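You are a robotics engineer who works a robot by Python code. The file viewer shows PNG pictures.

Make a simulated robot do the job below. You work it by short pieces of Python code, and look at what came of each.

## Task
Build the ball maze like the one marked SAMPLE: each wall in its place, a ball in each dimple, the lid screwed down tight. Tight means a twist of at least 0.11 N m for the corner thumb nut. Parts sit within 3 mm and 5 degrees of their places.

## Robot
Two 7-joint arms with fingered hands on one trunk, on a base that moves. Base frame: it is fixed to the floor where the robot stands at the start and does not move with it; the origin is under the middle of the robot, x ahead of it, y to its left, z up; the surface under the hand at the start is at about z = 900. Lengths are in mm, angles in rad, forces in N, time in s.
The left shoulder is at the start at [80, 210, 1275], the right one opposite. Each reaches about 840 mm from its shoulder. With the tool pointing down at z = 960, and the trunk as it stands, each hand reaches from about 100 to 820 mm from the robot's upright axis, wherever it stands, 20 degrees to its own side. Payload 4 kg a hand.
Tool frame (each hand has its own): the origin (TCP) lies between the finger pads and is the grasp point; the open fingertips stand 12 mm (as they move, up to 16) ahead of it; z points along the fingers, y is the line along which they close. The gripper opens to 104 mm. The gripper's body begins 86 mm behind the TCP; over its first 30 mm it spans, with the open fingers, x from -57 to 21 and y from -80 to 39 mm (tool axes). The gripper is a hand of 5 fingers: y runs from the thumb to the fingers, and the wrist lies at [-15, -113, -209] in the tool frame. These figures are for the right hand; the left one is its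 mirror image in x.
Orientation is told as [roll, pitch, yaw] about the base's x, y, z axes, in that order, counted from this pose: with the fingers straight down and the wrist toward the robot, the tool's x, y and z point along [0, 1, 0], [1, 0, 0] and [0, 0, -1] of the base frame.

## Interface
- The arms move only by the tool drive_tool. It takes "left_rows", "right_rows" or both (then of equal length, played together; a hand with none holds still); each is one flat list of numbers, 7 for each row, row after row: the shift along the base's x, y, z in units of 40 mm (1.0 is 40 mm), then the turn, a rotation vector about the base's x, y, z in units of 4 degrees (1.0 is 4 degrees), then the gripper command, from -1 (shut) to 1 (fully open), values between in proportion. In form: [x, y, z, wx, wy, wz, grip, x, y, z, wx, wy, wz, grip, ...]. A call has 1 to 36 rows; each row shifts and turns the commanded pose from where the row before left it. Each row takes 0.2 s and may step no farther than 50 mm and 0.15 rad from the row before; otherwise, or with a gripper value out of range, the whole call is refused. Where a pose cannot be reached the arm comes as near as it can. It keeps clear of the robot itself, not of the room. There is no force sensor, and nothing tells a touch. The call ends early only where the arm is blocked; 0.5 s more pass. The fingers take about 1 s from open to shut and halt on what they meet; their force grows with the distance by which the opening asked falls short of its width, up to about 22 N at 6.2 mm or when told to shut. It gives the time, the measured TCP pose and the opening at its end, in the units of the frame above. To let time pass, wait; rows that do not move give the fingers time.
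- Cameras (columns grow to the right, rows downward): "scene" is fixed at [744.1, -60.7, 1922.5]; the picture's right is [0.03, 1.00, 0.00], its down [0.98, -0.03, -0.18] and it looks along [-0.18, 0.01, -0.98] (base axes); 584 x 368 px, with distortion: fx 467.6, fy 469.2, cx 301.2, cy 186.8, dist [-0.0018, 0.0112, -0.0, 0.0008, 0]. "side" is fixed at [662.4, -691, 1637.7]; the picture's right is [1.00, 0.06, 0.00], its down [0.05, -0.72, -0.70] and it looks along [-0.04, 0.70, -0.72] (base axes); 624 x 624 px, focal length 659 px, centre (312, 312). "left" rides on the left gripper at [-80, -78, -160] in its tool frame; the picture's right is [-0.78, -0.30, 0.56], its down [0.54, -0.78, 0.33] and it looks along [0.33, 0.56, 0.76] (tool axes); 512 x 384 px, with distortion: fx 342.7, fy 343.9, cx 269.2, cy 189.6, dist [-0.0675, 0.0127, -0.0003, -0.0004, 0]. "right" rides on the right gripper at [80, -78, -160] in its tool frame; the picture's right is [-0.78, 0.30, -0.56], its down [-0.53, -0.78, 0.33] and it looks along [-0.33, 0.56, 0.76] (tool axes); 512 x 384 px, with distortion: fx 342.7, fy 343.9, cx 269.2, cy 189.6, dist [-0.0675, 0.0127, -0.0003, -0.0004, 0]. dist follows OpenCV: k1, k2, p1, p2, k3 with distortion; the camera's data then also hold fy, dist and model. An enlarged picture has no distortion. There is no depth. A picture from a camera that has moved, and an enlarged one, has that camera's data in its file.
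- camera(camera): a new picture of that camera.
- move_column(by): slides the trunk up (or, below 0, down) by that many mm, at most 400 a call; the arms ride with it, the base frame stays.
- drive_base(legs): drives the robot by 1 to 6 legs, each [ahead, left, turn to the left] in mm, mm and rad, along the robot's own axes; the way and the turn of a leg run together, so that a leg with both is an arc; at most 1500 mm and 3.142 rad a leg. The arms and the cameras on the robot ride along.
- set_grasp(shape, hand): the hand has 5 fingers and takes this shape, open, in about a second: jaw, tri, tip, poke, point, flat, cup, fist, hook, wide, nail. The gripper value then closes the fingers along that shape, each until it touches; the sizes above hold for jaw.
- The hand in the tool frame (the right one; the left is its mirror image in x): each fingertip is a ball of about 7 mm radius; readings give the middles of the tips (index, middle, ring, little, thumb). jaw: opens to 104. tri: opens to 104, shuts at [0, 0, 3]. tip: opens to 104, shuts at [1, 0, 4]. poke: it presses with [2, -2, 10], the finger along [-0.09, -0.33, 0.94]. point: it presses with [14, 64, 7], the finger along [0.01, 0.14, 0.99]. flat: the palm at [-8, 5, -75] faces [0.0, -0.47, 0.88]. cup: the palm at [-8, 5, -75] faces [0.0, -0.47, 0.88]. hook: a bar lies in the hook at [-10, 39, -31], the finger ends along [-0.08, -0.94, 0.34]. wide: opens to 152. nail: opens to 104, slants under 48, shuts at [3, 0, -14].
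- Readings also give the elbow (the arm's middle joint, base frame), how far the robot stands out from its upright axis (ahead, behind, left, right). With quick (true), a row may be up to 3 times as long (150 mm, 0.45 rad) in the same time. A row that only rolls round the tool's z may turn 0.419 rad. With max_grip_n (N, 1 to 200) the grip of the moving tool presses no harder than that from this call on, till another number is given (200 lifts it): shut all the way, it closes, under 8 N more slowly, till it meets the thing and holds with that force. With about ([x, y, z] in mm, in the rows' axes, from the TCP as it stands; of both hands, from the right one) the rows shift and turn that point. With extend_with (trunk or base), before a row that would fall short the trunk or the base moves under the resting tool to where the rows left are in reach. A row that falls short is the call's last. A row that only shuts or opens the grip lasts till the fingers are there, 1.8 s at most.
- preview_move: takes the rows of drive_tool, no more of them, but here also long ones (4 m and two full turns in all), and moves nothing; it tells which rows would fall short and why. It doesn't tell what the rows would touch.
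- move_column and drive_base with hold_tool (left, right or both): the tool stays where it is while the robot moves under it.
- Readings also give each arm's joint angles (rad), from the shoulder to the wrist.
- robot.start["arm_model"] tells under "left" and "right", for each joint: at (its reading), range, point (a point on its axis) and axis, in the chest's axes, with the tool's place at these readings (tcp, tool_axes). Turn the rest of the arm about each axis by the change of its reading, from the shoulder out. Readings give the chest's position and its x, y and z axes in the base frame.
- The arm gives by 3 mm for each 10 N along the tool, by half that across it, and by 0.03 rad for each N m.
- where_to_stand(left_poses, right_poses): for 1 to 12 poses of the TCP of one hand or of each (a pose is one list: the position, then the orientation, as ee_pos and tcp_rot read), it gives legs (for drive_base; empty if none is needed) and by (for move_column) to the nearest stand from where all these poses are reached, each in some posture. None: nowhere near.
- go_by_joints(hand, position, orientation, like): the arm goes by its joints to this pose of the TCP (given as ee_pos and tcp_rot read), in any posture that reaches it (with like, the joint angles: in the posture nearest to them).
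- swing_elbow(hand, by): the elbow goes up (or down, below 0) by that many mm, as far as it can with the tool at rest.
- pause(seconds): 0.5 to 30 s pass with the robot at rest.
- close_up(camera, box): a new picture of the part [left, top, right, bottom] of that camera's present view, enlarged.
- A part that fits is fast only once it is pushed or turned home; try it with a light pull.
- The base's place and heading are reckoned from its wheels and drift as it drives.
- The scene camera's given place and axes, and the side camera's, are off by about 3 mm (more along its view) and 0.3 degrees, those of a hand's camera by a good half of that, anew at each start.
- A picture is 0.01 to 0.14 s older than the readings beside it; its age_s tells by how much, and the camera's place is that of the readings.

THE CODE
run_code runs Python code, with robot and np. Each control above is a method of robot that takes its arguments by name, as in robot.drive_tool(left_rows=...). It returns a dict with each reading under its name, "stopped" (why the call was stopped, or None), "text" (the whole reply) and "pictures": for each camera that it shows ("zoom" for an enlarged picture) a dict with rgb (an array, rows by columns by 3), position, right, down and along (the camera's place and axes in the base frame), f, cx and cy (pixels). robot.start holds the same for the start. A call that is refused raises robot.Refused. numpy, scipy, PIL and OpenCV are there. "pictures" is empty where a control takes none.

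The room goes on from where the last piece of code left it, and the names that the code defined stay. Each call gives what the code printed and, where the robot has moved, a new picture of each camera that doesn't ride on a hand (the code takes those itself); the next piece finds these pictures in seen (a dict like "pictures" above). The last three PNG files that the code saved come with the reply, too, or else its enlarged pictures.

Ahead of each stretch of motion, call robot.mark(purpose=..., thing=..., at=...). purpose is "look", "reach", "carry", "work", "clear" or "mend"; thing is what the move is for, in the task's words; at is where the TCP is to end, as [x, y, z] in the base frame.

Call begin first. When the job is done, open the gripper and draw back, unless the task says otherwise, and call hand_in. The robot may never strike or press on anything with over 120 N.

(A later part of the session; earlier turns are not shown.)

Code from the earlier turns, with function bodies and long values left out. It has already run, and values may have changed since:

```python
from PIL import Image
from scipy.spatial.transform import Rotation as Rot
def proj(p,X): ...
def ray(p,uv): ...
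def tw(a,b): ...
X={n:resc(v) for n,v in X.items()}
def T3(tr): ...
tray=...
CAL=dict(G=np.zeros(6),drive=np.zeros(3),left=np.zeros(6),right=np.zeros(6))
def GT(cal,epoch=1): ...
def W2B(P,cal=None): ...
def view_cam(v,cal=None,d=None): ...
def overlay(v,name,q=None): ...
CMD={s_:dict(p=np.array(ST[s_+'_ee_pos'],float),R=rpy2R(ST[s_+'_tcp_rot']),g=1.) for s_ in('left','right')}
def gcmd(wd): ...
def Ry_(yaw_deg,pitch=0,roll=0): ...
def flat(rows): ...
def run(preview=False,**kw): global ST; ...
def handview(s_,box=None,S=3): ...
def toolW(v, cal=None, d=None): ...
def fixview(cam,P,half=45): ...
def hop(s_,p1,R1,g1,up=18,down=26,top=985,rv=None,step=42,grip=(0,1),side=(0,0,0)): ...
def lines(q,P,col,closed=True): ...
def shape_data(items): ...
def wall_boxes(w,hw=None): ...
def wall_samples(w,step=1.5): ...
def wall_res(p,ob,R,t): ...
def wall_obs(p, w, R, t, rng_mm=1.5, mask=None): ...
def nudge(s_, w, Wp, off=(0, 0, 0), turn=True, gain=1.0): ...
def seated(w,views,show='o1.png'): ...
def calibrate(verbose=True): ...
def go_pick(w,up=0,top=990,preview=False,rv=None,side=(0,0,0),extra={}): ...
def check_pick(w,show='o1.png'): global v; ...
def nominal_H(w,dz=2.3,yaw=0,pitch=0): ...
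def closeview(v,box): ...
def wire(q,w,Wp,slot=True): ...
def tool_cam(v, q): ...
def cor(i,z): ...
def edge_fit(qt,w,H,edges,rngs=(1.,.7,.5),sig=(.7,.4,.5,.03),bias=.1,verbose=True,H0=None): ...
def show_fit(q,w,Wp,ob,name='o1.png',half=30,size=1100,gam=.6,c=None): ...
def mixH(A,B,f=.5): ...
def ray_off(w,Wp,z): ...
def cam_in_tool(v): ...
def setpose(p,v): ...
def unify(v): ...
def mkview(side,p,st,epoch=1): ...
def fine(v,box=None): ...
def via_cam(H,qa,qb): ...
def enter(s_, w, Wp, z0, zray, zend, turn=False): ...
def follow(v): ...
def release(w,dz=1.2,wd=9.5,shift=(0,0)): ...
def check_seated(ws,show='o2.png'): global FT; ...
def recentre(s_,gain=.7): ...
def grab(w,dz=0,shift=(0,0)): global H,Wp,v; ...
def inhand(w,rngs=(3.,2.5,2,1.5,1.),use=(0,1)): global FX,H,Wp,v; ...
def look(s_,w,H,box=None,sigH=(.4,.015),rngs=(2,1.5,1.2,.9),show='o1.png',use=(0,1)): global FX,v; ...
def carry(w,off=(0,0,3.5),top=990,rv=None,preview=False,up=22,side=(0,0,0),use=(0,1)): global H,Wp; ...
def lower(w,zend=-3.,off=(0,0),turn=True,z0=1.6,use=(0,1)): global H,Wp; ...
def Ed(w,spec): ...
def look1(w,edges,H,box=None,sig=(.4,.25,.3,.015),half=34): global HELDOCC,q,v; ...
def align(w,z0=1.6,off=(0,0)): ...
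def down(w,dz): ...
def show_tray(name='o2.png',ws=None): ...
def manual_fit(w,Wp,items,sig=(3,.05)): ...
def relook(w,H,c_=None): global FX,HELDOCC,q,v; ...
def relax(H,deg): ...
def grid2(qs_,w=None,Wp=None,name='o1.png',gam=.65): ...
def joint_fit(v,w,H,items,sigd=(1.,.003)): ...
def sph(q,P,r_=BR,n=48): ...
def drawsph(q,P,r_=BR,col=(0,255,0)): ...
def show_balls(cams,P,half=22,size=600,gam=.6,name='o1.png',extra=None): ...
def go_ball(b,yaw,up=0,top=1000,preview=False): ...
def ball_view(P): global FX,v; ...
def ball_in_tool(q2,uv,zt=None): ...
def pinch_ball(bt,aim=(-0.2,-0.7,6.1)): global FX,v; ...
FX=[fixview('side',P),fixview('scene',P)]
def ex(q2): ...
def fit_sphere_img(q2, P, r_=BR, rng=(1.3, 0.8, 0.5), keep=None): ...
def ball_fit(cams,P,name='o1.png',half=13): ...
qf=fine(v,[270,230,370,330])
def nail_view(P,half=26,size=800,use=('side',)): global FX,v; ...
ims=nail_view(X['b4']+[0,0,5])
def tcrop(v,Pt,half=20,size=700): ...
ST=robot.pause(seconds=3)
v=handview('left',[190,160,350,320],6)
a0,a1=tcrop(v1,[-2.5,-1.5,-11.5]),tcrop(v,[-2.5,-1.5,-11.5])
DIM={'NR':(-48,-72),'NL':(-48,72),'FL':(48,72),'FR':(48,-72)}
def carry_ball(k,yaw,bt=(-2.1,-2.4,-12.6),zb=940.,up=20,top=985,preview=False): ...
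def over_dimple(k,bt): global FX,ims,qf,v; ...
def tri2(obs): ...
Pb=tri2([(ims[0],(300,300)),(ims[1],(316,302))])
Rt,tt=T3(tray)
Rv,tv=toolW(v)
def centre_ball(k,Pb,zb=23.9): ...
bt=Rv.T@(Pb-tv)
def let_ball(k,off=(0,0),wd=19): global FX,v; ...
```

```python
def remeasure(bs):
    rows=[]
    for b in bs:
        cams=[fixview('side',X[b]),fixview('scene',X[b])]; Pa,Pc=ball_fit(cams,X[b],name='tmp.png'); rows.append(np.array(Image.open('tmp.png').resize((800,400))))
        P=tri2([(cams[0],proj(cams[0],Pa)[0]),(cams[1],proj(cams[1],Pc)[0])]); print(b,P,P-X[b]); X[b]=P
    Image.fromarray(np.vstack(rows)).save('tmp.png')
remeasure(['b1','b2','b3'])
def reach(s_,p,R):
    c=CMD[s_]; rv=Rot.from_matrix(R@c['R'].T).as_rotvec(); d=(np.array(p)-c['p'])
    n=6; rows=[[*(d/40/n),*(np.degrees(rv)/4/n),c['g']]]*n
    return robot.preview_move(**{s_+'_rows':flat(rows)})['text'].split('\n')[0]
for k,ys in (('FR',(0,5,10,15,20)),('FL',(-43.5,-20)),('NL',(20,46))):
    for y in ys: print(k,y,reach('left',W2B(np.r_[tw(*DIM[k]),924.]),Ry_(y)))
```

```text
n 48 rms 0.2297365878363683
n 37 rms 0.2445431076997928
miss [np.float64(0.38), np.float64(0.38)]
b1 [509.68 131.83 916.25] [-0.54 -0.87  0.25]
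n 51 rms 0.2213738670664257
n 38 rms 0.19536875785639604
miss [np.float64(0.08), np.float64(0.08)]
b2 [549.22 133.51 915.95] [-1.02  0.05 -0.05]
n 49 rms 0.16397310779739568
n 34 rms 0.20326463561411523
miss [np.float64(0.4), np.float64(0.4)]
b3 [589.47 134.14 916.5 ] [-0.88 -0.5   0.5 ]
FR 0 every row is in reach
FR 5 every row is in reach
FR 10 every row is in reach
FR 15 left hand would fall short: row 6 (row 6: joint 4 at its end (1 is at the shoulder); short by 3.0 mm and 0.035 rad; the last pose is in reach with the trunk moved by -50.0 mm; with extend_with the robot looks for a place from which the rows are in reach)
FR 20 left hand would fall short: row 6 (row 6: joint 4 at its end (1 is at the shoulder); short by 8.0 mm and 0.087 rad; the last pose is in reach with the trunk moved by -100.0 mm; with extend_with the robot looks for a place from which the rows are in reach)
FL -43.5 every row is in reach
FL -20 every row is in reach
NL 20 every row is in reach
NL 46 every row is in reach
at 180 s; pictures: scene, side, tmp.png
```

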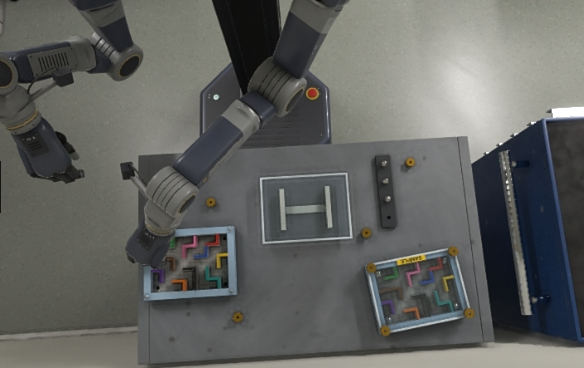

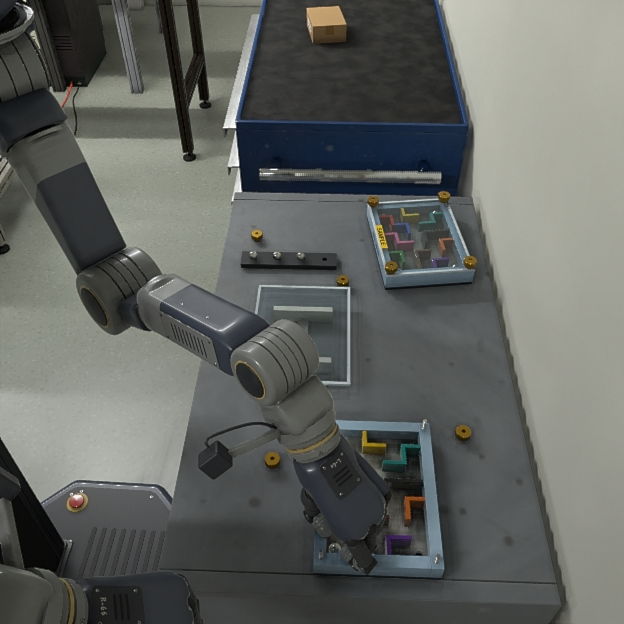

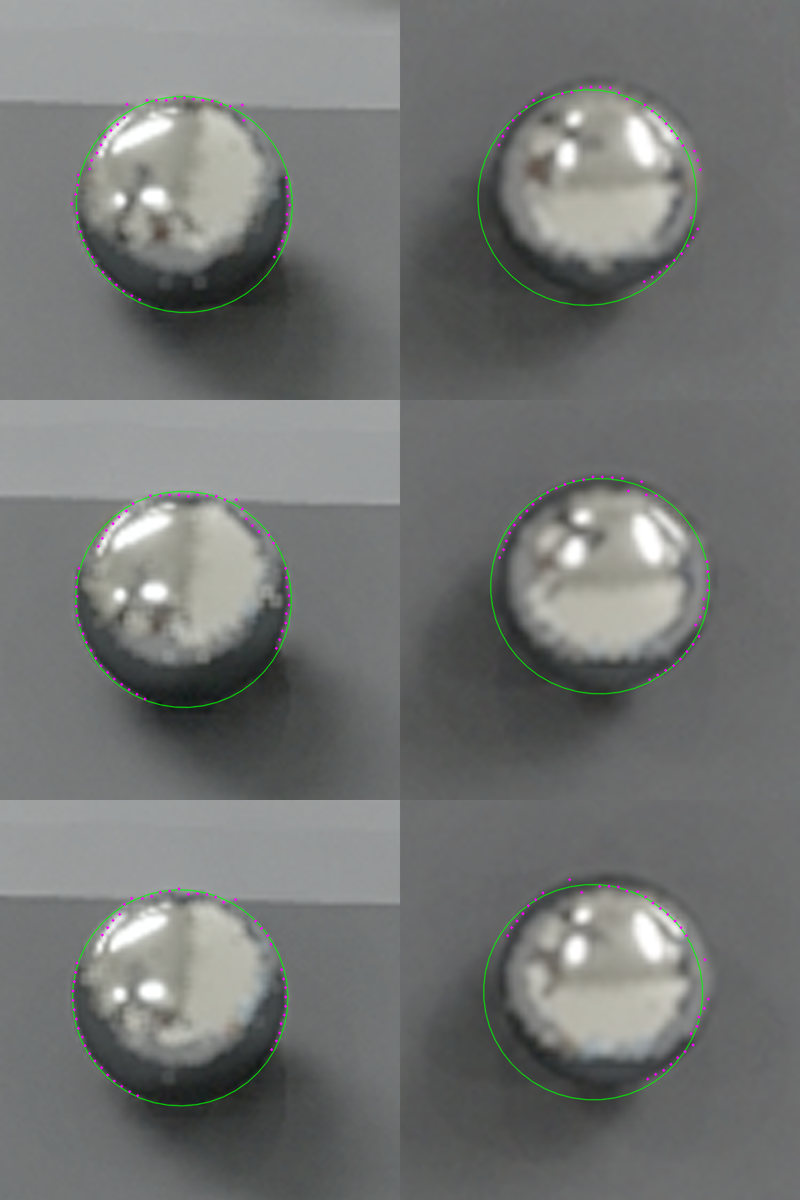

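```python
X['b1']=np.array([509.2,132.4,916.]);X['b2']=np.array([549.2,133.5,916.]);X['b3']=np.array([589.1,134.6,916.])
def go_ball(b,yaw,up=26,top=985,preview=False,bias=(0.9,-0.5,0.8)):
    Rg,_=GT(CAL); Rw=Ry_(yaw); p=W2B(X[b]-Rw@[-2.0,-1.4,-10.3])-bias; R=Rg.T@Rw
    way=hop('left',p,R,gcmd(24),up=up,down=28,top=top,grip=(0,.5))+[(p,R,gcmd(24),1)]
    if not preview: robot.mark(purpose='reach',thing='ball',at=p.round(1).tolist())
    run(preview=preview,left=way)
def see_ball(b):
    global v,FX,qf
    v=handview('left',[190,160,350,320],6); follow(v); qf=view_cam(v,d=v['d']); Ph,=ball_fit([qf],X[b],half=20); bt=ball_in_tool(qf,proj(qf,Ph)[0]); print('ball in tool',bt); return bt
go_ball('b3',-43.5); bt=see_ball('b3')
```

```text
left t 184.4 pos [588.5 136.  906.7] rot [ -0.4    0.23 -43.66] err [-0.03  0.48  0.46] [-0.18  0.4  -0.17] w 24.2 tips [-2.0, 19.0, -13.9] [-1.6, -20.7, -14.6] elbow [316.3, 40.9, 988.0] q [ 0.17  0.35  0.51  1.65  0.48 -1.83 -1.27] chest [152.0, -172.7, 1273.7]  
true minus command [ 0.14 -0.68  0.1 ] [-0.21  0.43 -0.22]
n 54 rms 0.20074700841502358
ball in tool [ -0.5   -1.79 -10.99]
at 184 s; pictures: scene, side, o1.png
```

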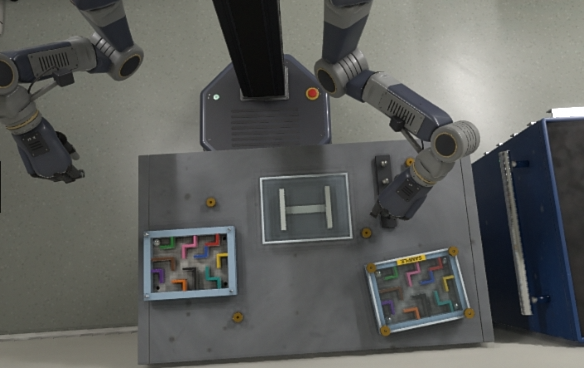

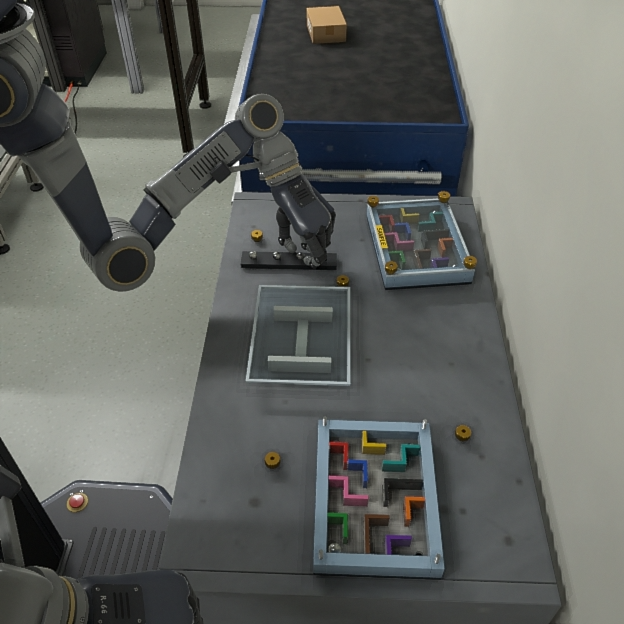

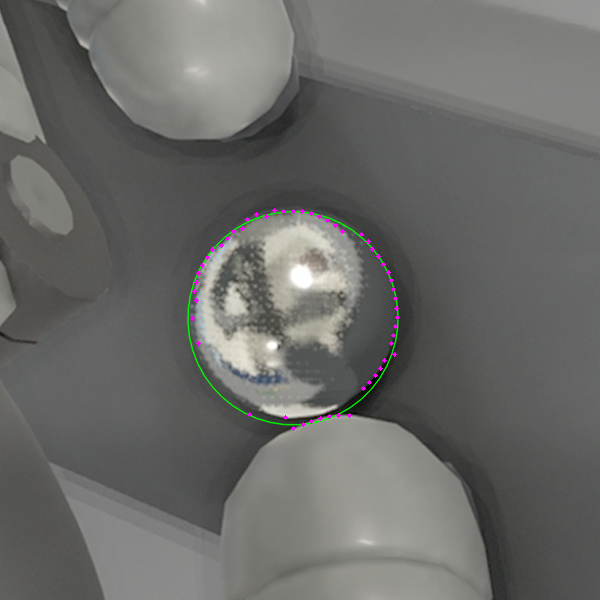

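```python
def pinch_ball(bt,aim=(-2.0,-1.9,-12.9)):
    global v,ims
    c=CMD['left']; p=c['p']+c['R']@(np.array(bt)-aim); R=c['R']
    robot.mark(purpose='reach',thing='ball',at=p.round(1).tolist())
    run(left=[(p,R,gcmd(24),1),(p,R,gcmd(24),1),(p,R,-1,1),(p,R,-1,1)],max_grip_n=5)
    v=handview('left',[190,160,350,320],6); follow(v)
    a1=tcrop(v,[-2.5,-1.5,-11.5]); Image.fromarray((255*(np.hstack([a0['rgb'],a1['rgb']])/255.)**.6).astype(np.uint8)).save('o2.png')
pinch_ball(bt+[-.15,0,0])
```

```text
left t 186.5 pos [590.1 135.2 905.6] rot [ -0.4    0.23 -43.66] err [ 0.56 -1.23  1.27] [-0.18  0.4  -0.17] w 8.6 tips [-4.2, 10.0, -13.5] [-3.0, -13.2, -14.2] elbow [315.6, 42.8, 986.5] q [ 0.17  0.35  0.51  1.64  0.48 -1.82 -1.27] chest [151.9, -172.8, 1273.7]  
true minus command [ 1.06 -1.04  1.28] [-0.19  0.4  -0.15]
at 186 s; pictures: scene, side, o2.png
```

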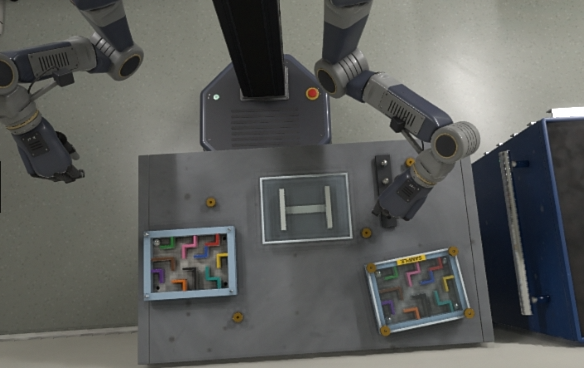

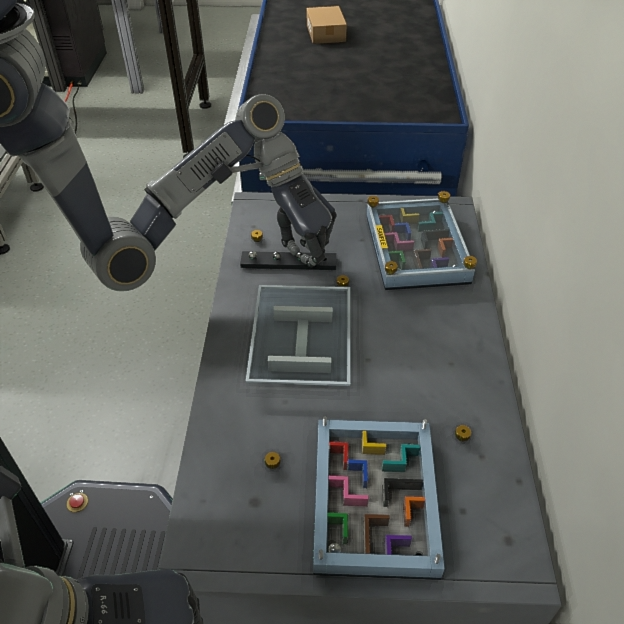

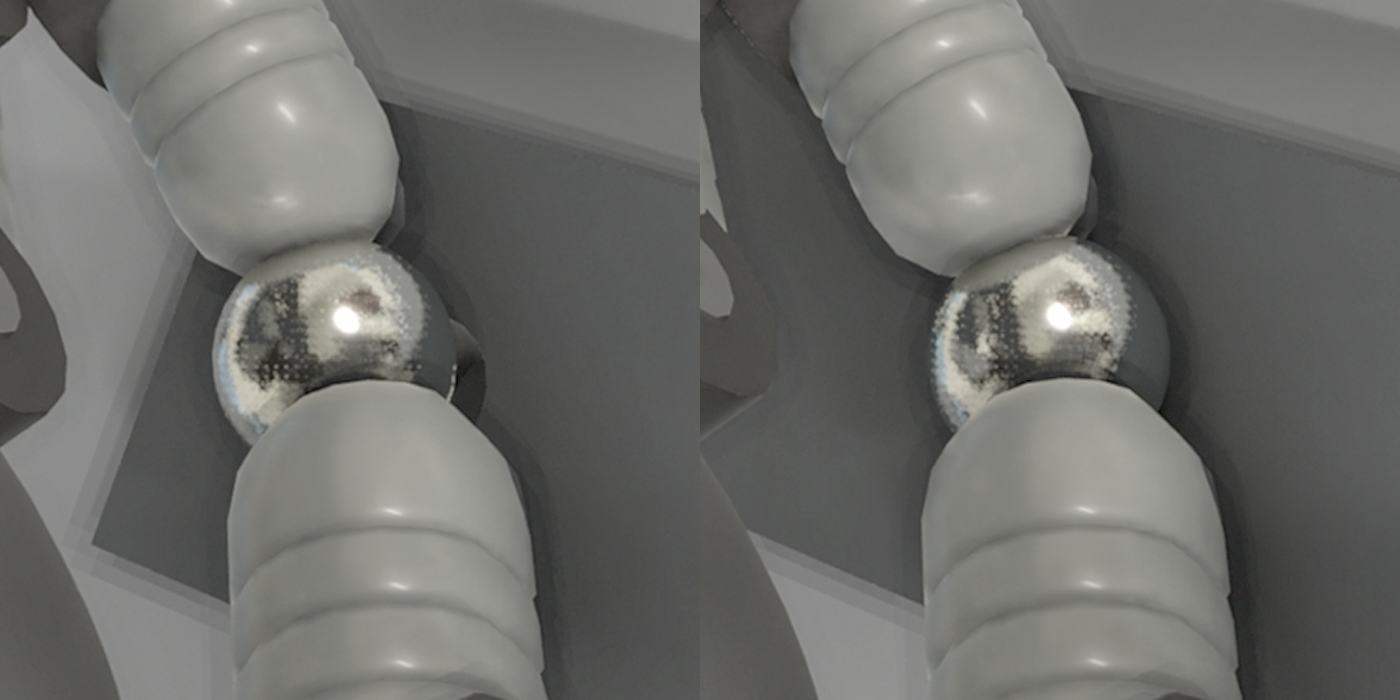

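```python
ims_prev=ims
FX=[fixview('side',X['b3'])]
def ex(q2):
    R,t=toolW(v)
    for i,r_ in((0,7),(4,7)): drawsph(q2,R@np.array(ST['left_fingertips'][i])+t,r_,(255,0,255))
ims=show_balls([view_cam(v,d=v['d'])]+FX,X['b3'],extra=ex,half=26,size=800)
```

```text
at 186 s; pictures: o1.png
```

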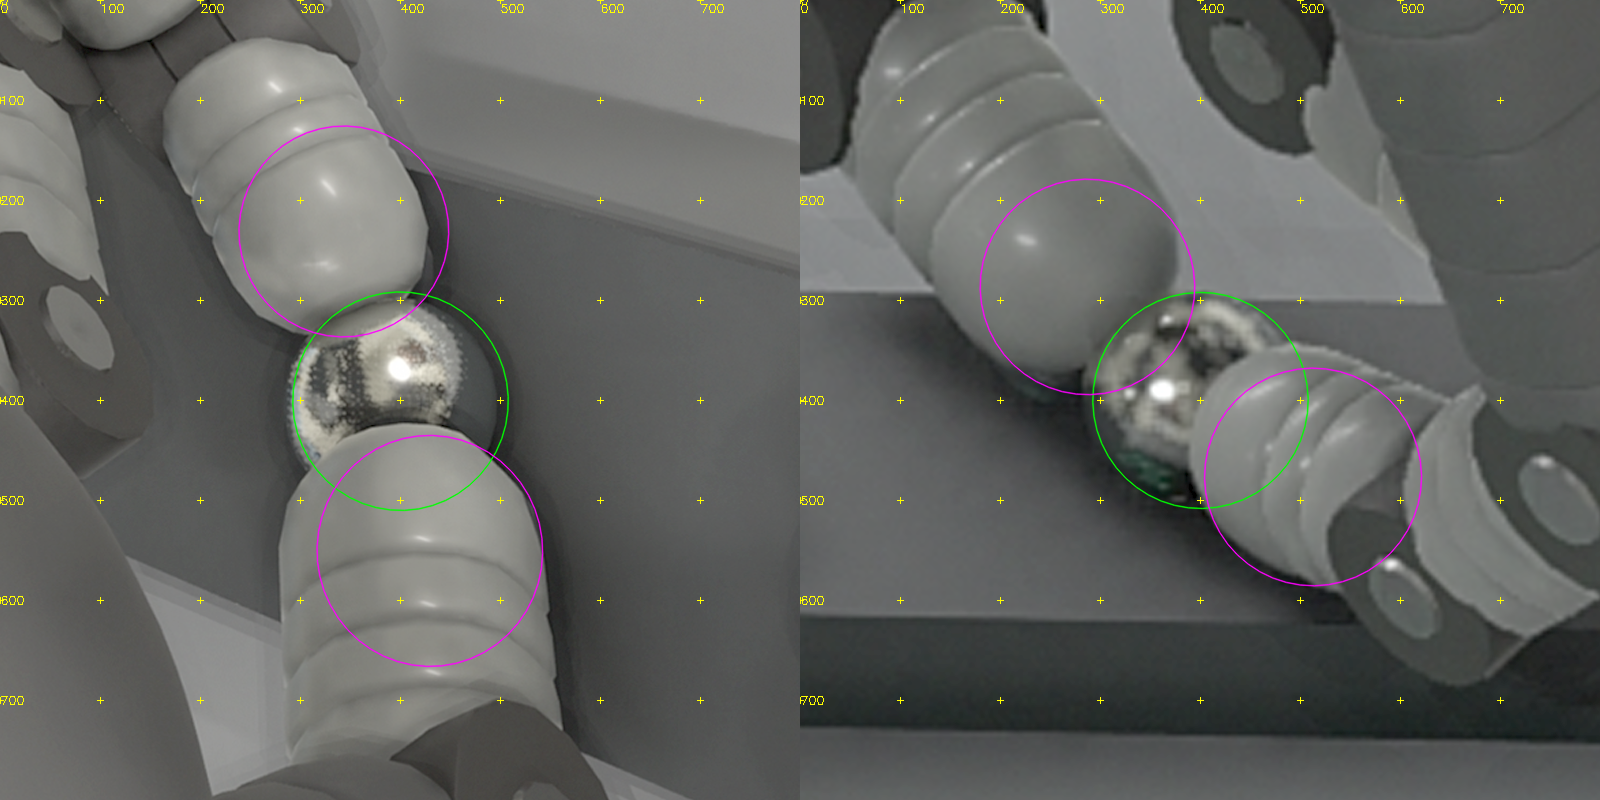

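```python
def lift_check(dz=3.,wait=2):
    global v
    c=CMD['left']; p=c['p']+[0,0,dz]; R=c['R']; va=v
    robot.mark(purpose='carry',thing='ball',at=p.round(1).tolist())
    run(left=[(p,R,-1,1),(p,R,-1,wait)]); v=handview('left',[190,160,350,320],6)
    Image.fromarray((255*(np.hstack([tcrop(x,[-2.5,-1.5,-11.5])['rgb'] for x in (va,v)])/255.)**.6).astype(np.uint8)).save('o2.png')
lift_check(3.5,5)
```

```text
left t 187.8 pos [589.9 136.6 908.6] rot [ -0.4    0.23 -43.66] err [0.36 0.17 0.77] [-0.18  0.4  -0.17] w 8.5 tips [-4.2, 10.0, -13.5] [-3.0, -13.2, -14.2] elbow [317.0, 43.8, 989.6] q [ 0.18  0.36  0.51  1.65  0.48 -1.83 -1.27] chest [152.0, -172.8, 1273.7]
at 188 s; pictures: scene, side, o2.png
```

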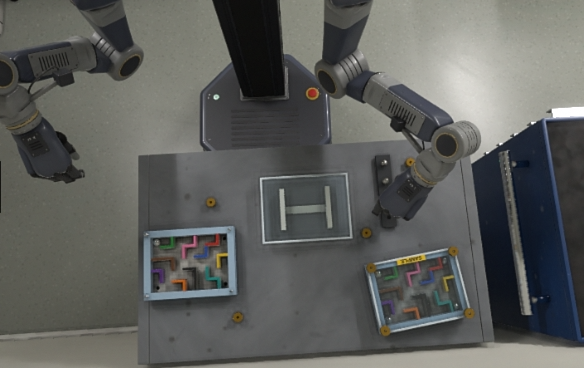

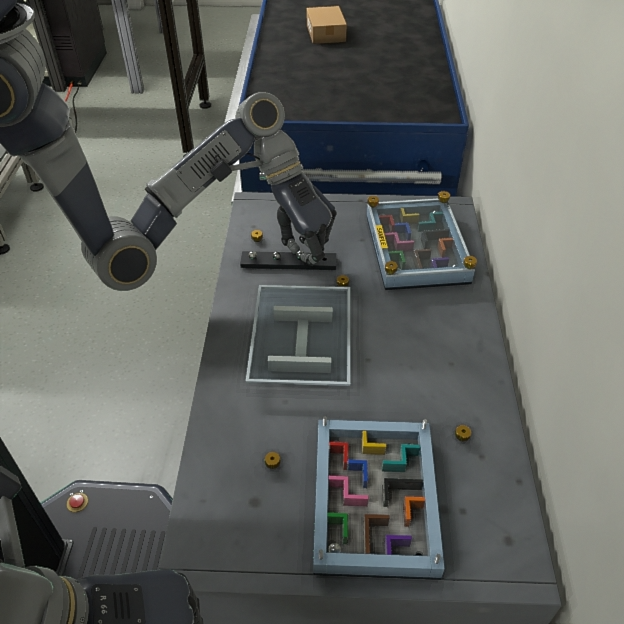

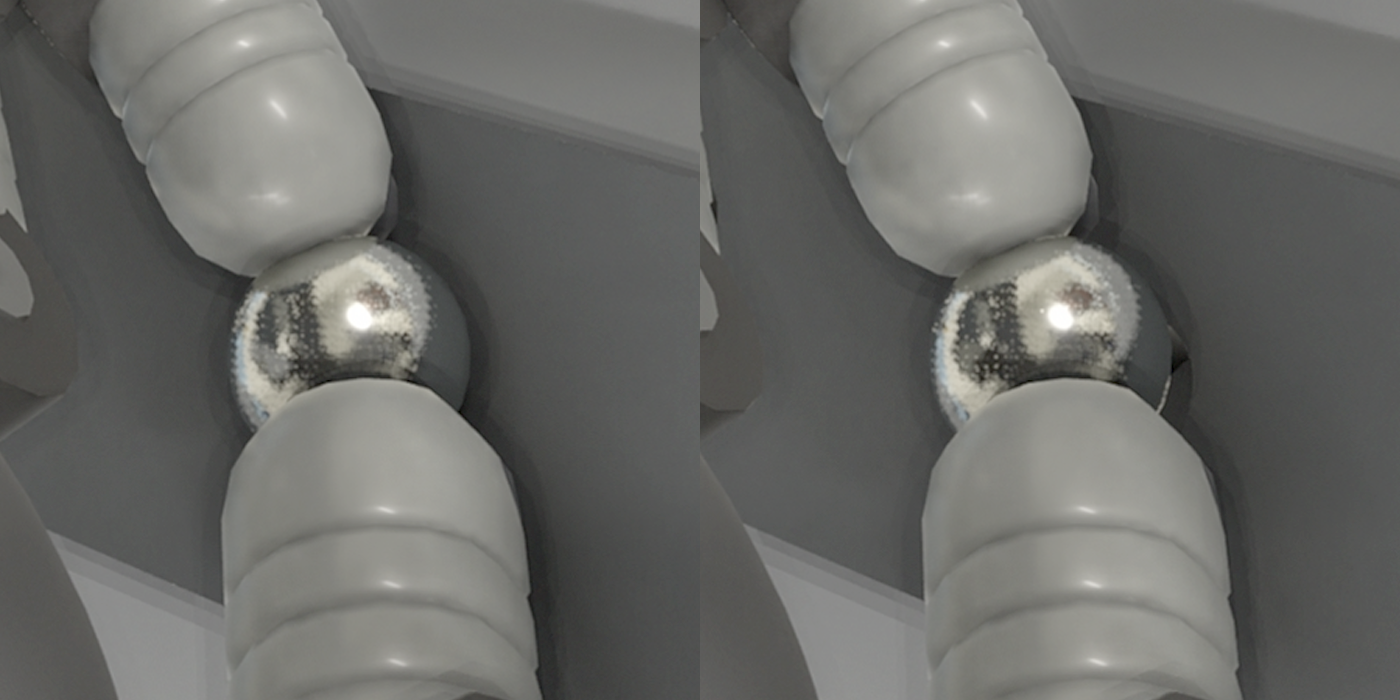

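```python
bt=np.array([-2.1,-1.9,-11.2])
carry_ball('FL',-43.5,bt=bt,zb=938.)
P=over_dimple('FL',bt)
```

```text
left t 191.8 pos [ 759.8 -220.4  928.5] rot [ -0.4    0.23 -43.66] err [ 1.05 -0.14  0.77] [-0.18  0.4  -0.17] w 8.3 tips [-4.2, 10.0, -13.5] [-3.0, -13.2, -14.2] elbow [409.7, -52.9, 1051.9] q [-0.44  0.8   0.19  1.01  0.16 -1.23 -0.5 ] chest [152.6, -174.6, 1274.9]  
left d [-0.33  0.33 -0.2 ] [-0.    0.01 -0.03] sd 0.02 {'tray': 35} out 0
true minus command [ 0.58 -0.07  0.59] [-0.12  0.41 -0.21]
ball in tray [ 0.66 -0.05 26.45]
at 192 s; pictures: scene, side, o1.png
```

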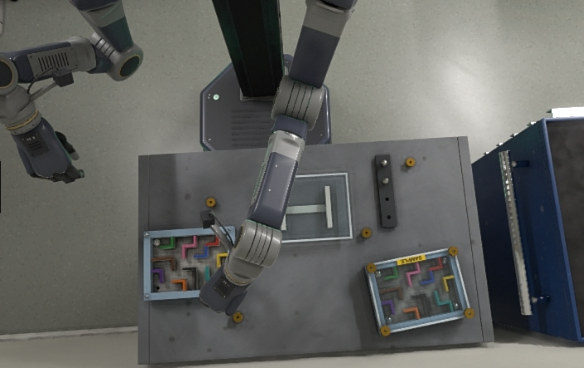

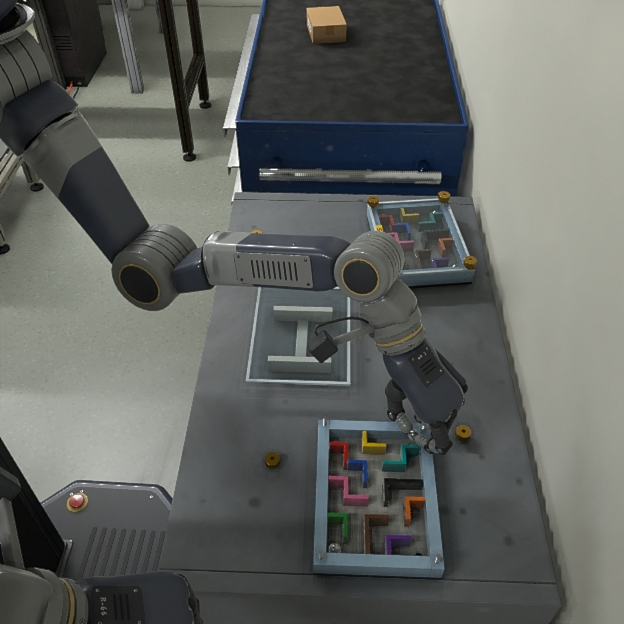

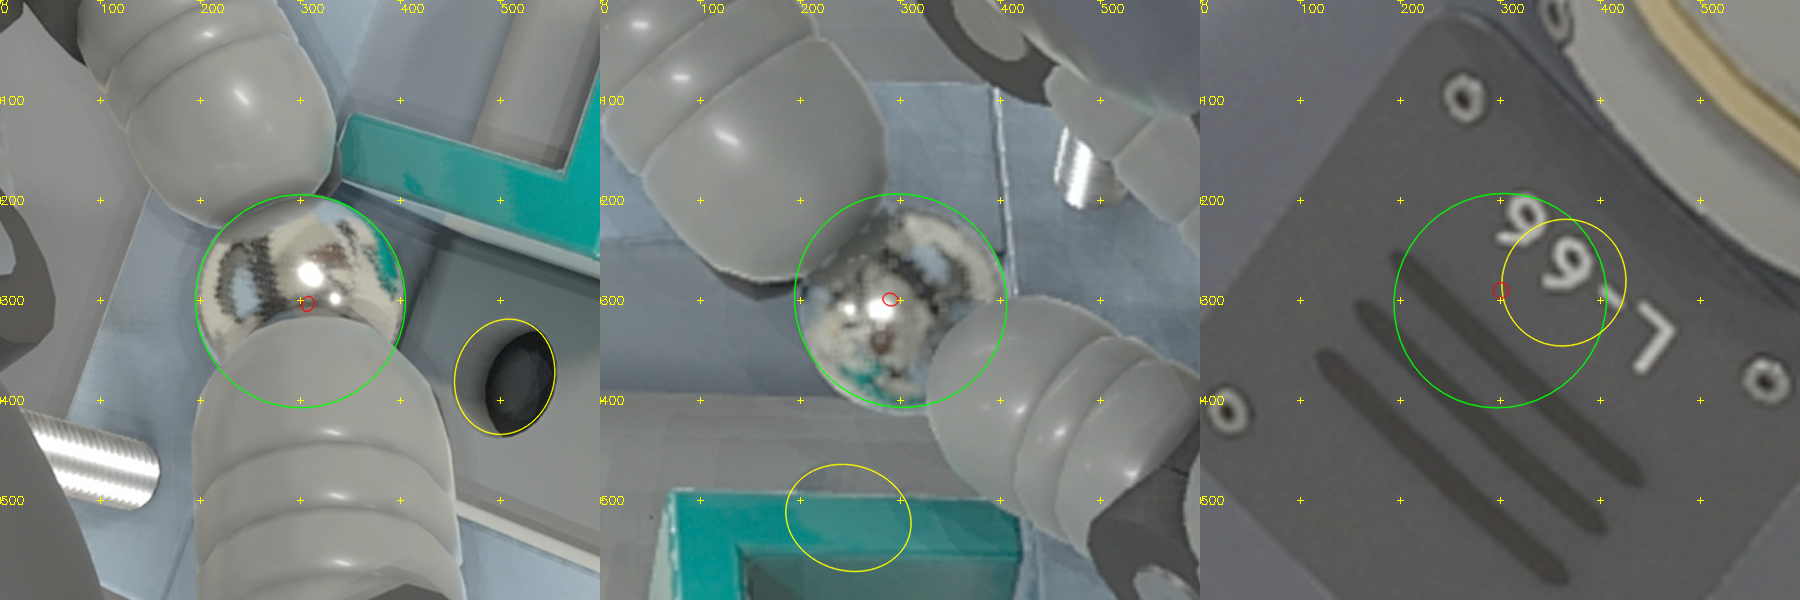

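```python
Pb=tri2([(ims[0],(300,300)),(ims[1],(303,308))]); Rt,tt=T3(tray); print(Rt.T@(Pb-tt)-np.r_[DIM['FL'],0]); Rv,tv=toolW(v); print(Rv.T@(Pb-tv))
centre_ball('FL',Pb,zb=23.5); let_ball('FL')
```

```text
miss [np.float64(0.12), np.float64(0.12)]
[ 1.01 -0.12 25.79]
[ -1.9   -1.6  -10.54]
left t 192.5 pos [ 758.7 -220.4  925.7] rot [ -0.4    0.23 -43.66] err [ 0.96 -0.24  0.26] [-0.18  0.4  -0.17] w 8.3 tips [-4.2, 10.0, -13.5] [-3.0, -13.2, -14.2] elbow [410.4, -50.7, 1049.1] q [-0.44  0.8   0.19  1.01  0.17 -1.23 -0.5 ] chest [152.6, -174.6, 1274.9]  
left t 194.0 pos [ 758.7 -220.3  925.7] rot [ -0.4    0.23 -43.66] err [ 0.96 -0.14  0.26] [-0.18  0.4  -0.17] w 18.7 tips [-3.1, 17.2, -13.0] [-2.5, -17.4, -15.1] elbow [410.4, -50.7, 1049.1] q [-0.44  0.8   0.19  1.01  0.17 -1.23 -0.5 ] chest [152.5, -174.6, 1274.9]
at 194 s; pictures: scene, side, o1.png
```

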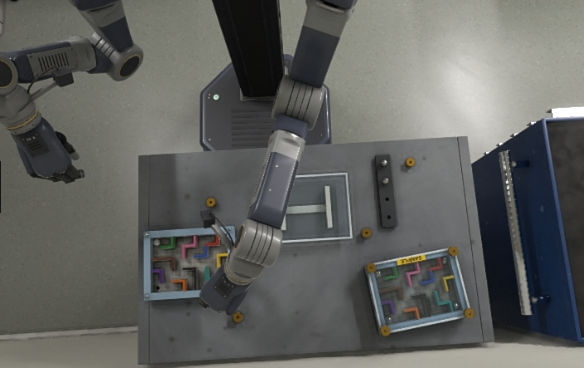

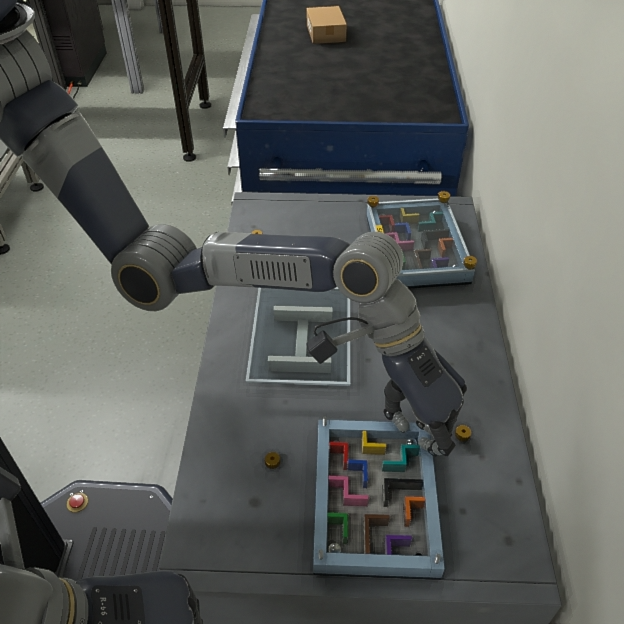

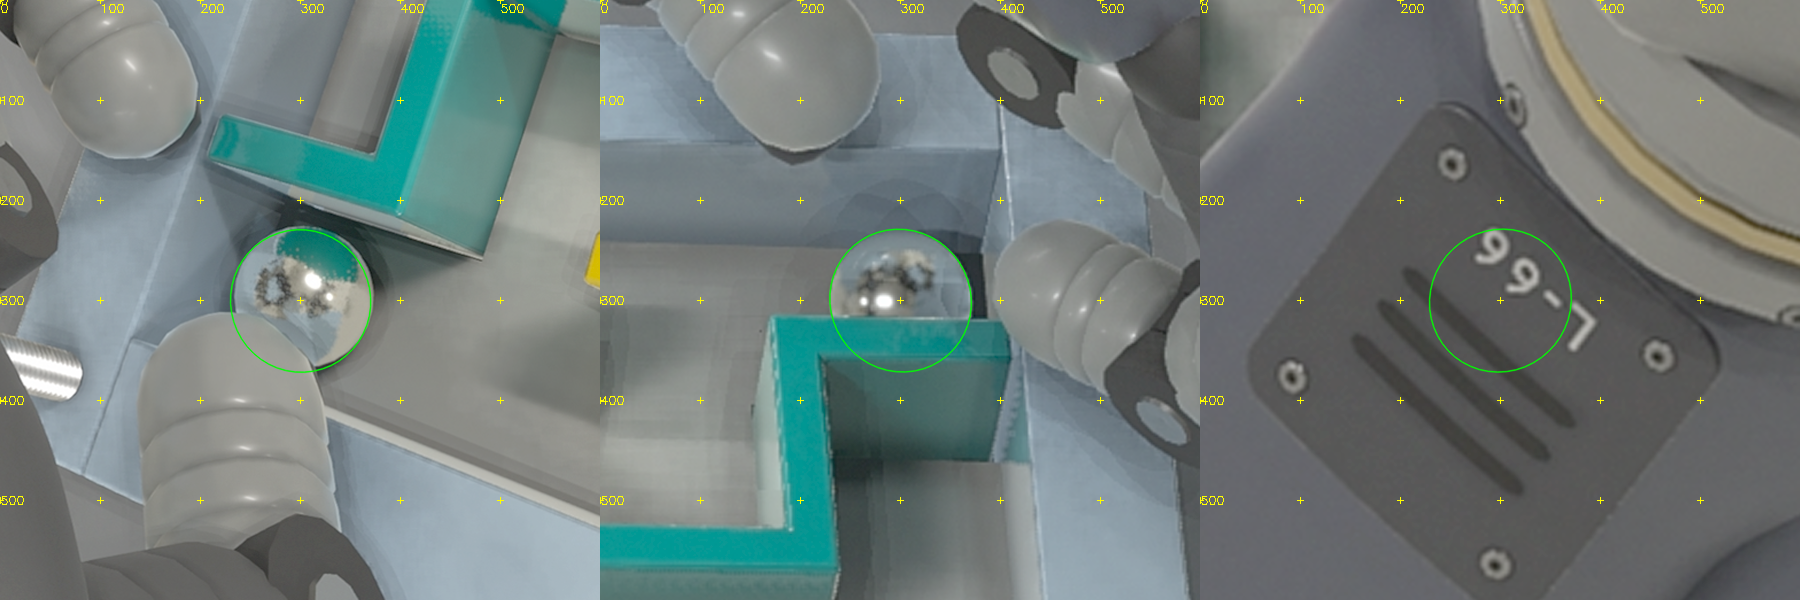

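```python
go_ball('b2',46,preview=True)
go_ball('b2',46,bias=(0,0,0.3)); bt=see_ball('b2')
```

```text
19 rows: every row is in reach
left fingertips at the last pose, as now bent (base frame): [[560.0, 146.0, 920.0], [538.0, 139.0, 955.0], [524.0, 149.0, 963.0], [515.0, 156.0, 969.0], [536.0, 121.0, 922.0]]
left t 198.6 pos [548.5 136.3 907.8] rot [ 0.    0.   45.78] err [1.82 0.48 1.03] [-0.05 -0.04 -0.23] w 23.9 tips [-3.3, 19.0, -13.2] [-1.6, -20.2, -15.3] elbow [193.9, 41.8, 974.9] q [-0.32 -0.06  0.43  2.05 -0.37 -1.48  0.63] chest [150.6, -171.8, 1274.5]  
true minus command [1.47 0.73 0.89] [-0.08 -0.04 -0.23]
n 62 rms 0.21552210564299273
ball in tool [-0.83 -3.46 -9.7 ]
at 199 s; pictures: scene, side, o1.png
```

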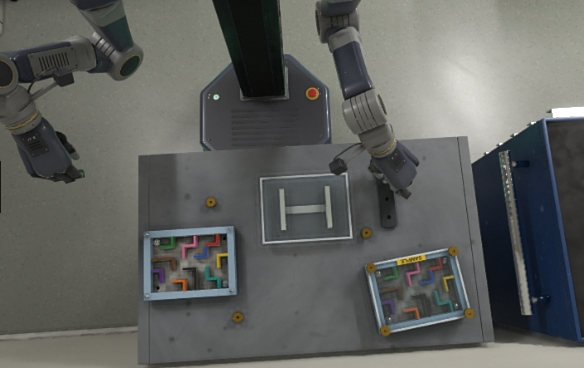

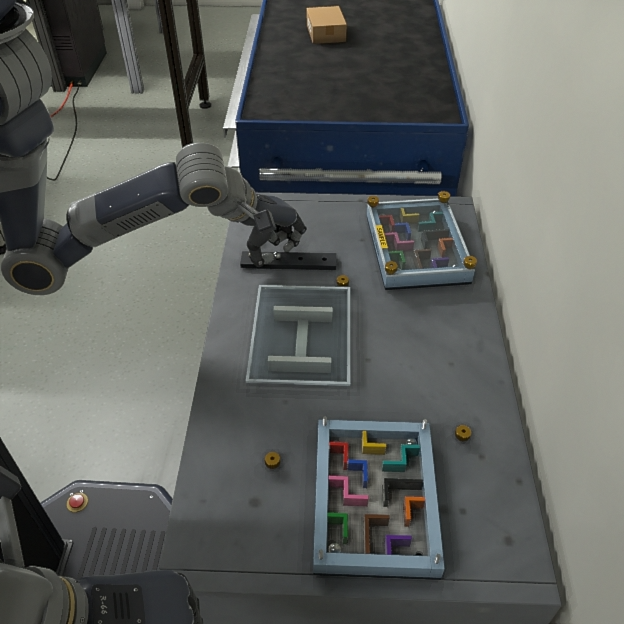

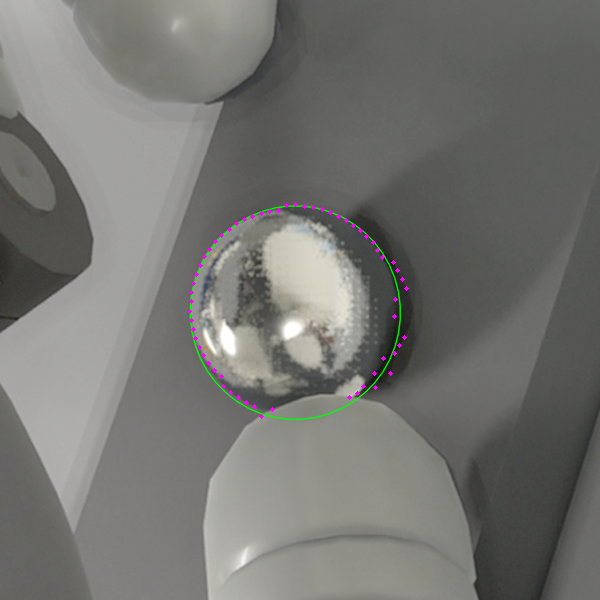

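```python
pinch_ball(bt,aim=(-1.7,-1.8,-12.8))
lift_check(3.5,2)
Image.fromarray((255*(np.hstack([a0['rgb'],tcrop(v,[-2.5,-1.5,-11.5])['rgb']])/255.)**.6).astype(np.uint8)).save('o1.png')
```

```text
left t 200.8 pos [546.2 136.2 906.8] rot [ 0.    0.   45.78] err [1.31 0.97 3.12] [-0.05 -0.04 -0.23] w 7.2 tips [-2.2, 9.8, -13.5] [-2.7, -14.5, -14.7] elbow [185.9, 41.6, 978.1] q [-0.32 -0.07  0.43  2.05 -0.37 -1.47  0.64] chest [150.5, -171.8, 1274.5]  
true minus command [1.75 0.16 2.03] [-0.09 -0.06 -0.26]
left t 201.6 pos [546.2 134.7 908.1] rot [ 0.    0.   45.78] err [ 1.31 -0.53  0.92] [-0.05 -0.04 -0.23] w 7.1 tips [-3.7, 9.7, -12.9] [-2.7, -14.5, -14.7] elbow [191.1, 44.3, 978.2] q [-0.32 -0.07  0.43  2.05 -0.37 -1.48  0.64] chest [150.6, -171.8, 1274.5]
at 202 s; pictures: scene, side, o2.png, o1.png
```

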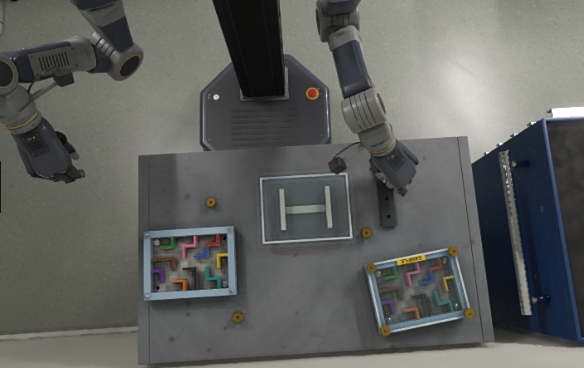

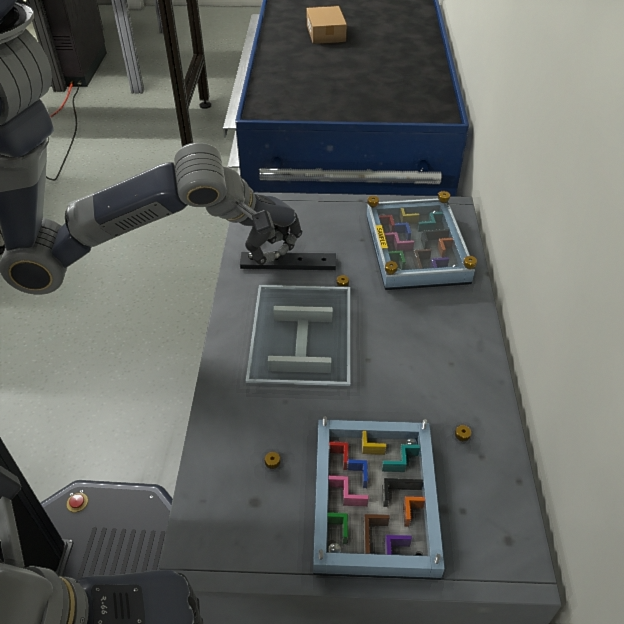

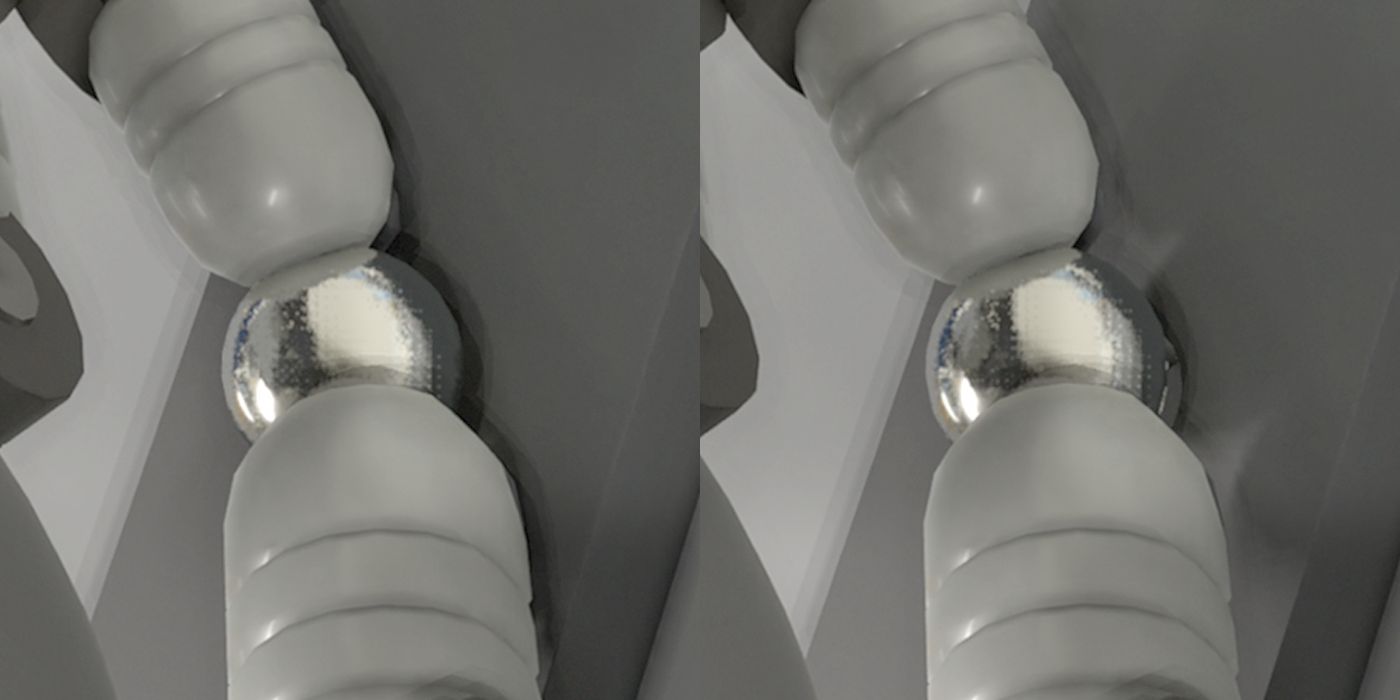

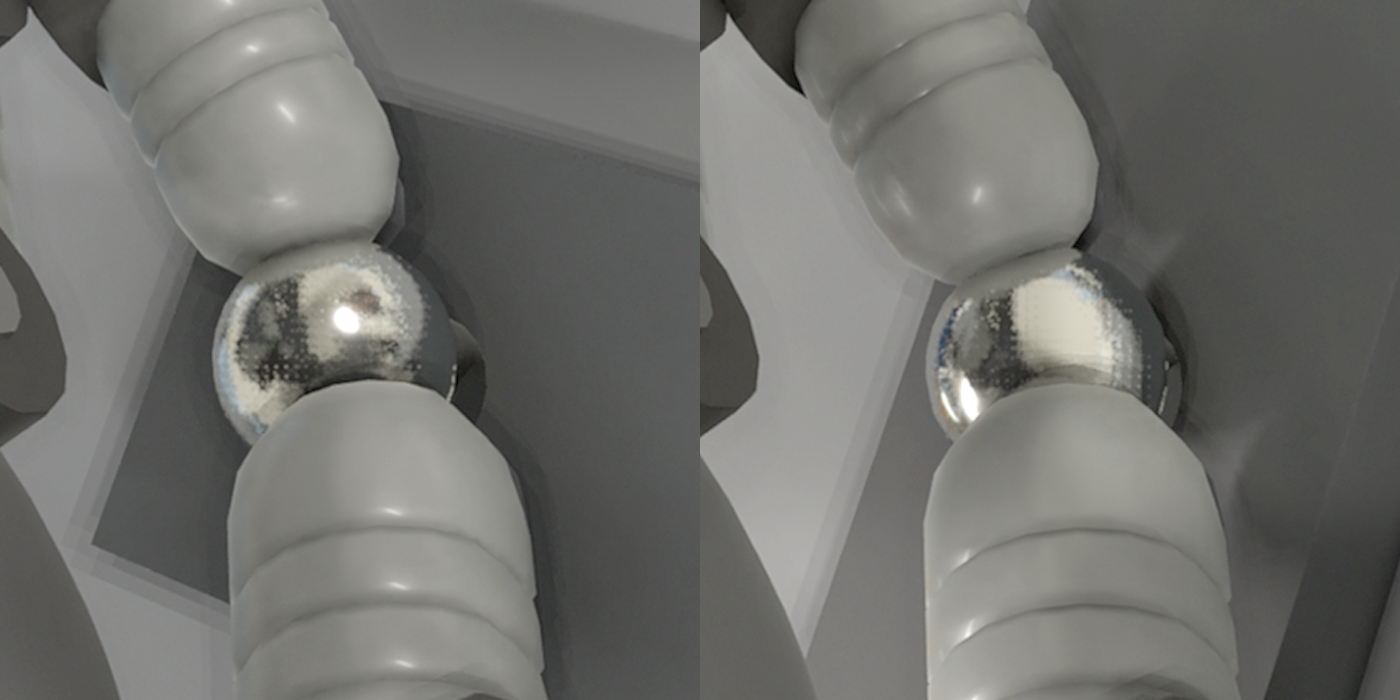

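```python
bt=np.array([-1.6,-2.2,-10.8])
carry_ball('NL',46,bt=bt,zb=938.,preview=True)
carry_ball('NL',46,bt=bt,zb=938.)
P=over_dimple('NL',bt)
```

```text
[[545.0, 135.0, 927.0], [549.0, 122.0, 945.0], [560.0, 89.0, 959.0], [572.0, 53.0, 967.0], [584.0, 16.0, 973.0], [596.0, -21.0, 976.0], [608.0, -58.0, 978.0], [620.0, -96.0, 978.0], [632.0, -133.0, 977.0], [644.0, -170.0, 973.0], [655.0, -204.0, 965.0], [660.0, -220.0, 950.0], [660.0, -220.0, 937.0], [660.0, -220.0, 928.0], [660.0, -220.0, 928.0]]
16 rows: every row is in reach
left fingertips at the last pose, as now bent (base frame): [[671.0, -216.0, 942.0], [654.0, -217.0, 986.0], [639.0, -207.0, 993.0], [630.0, -199.0, 998.0], [654.0, -232.0, 944.0]]
left t 205.4 pos [ 661.8 -219.2  930.1] rot [ 0.    0.   45.78] err [1.46 1.11 1.9 ] [-0.05 -0.04 -0.23] w 7.1 tips [-3.7, 9.7, -12.9] [-2.7, -14.5, -14.7] elbow [352.8, -106.4, 1039.9] q [-0.84  0.75  0.14  1.1  -0.75 -1.75  1.36] chest [151.4, -174.2, 1274.5]  
left d [-0.14 -0.21 -0.14] [-0.01 -0.01 -0.03] sd 0.04 {'tray': 36} out 0
true minus command [1.41 0.47 1.44] [-0.08 -0.05 -0.28]
ball in tray [ 1.4   0.45 27.28]
at 205 s; pictures: scene, side, o1.png
```

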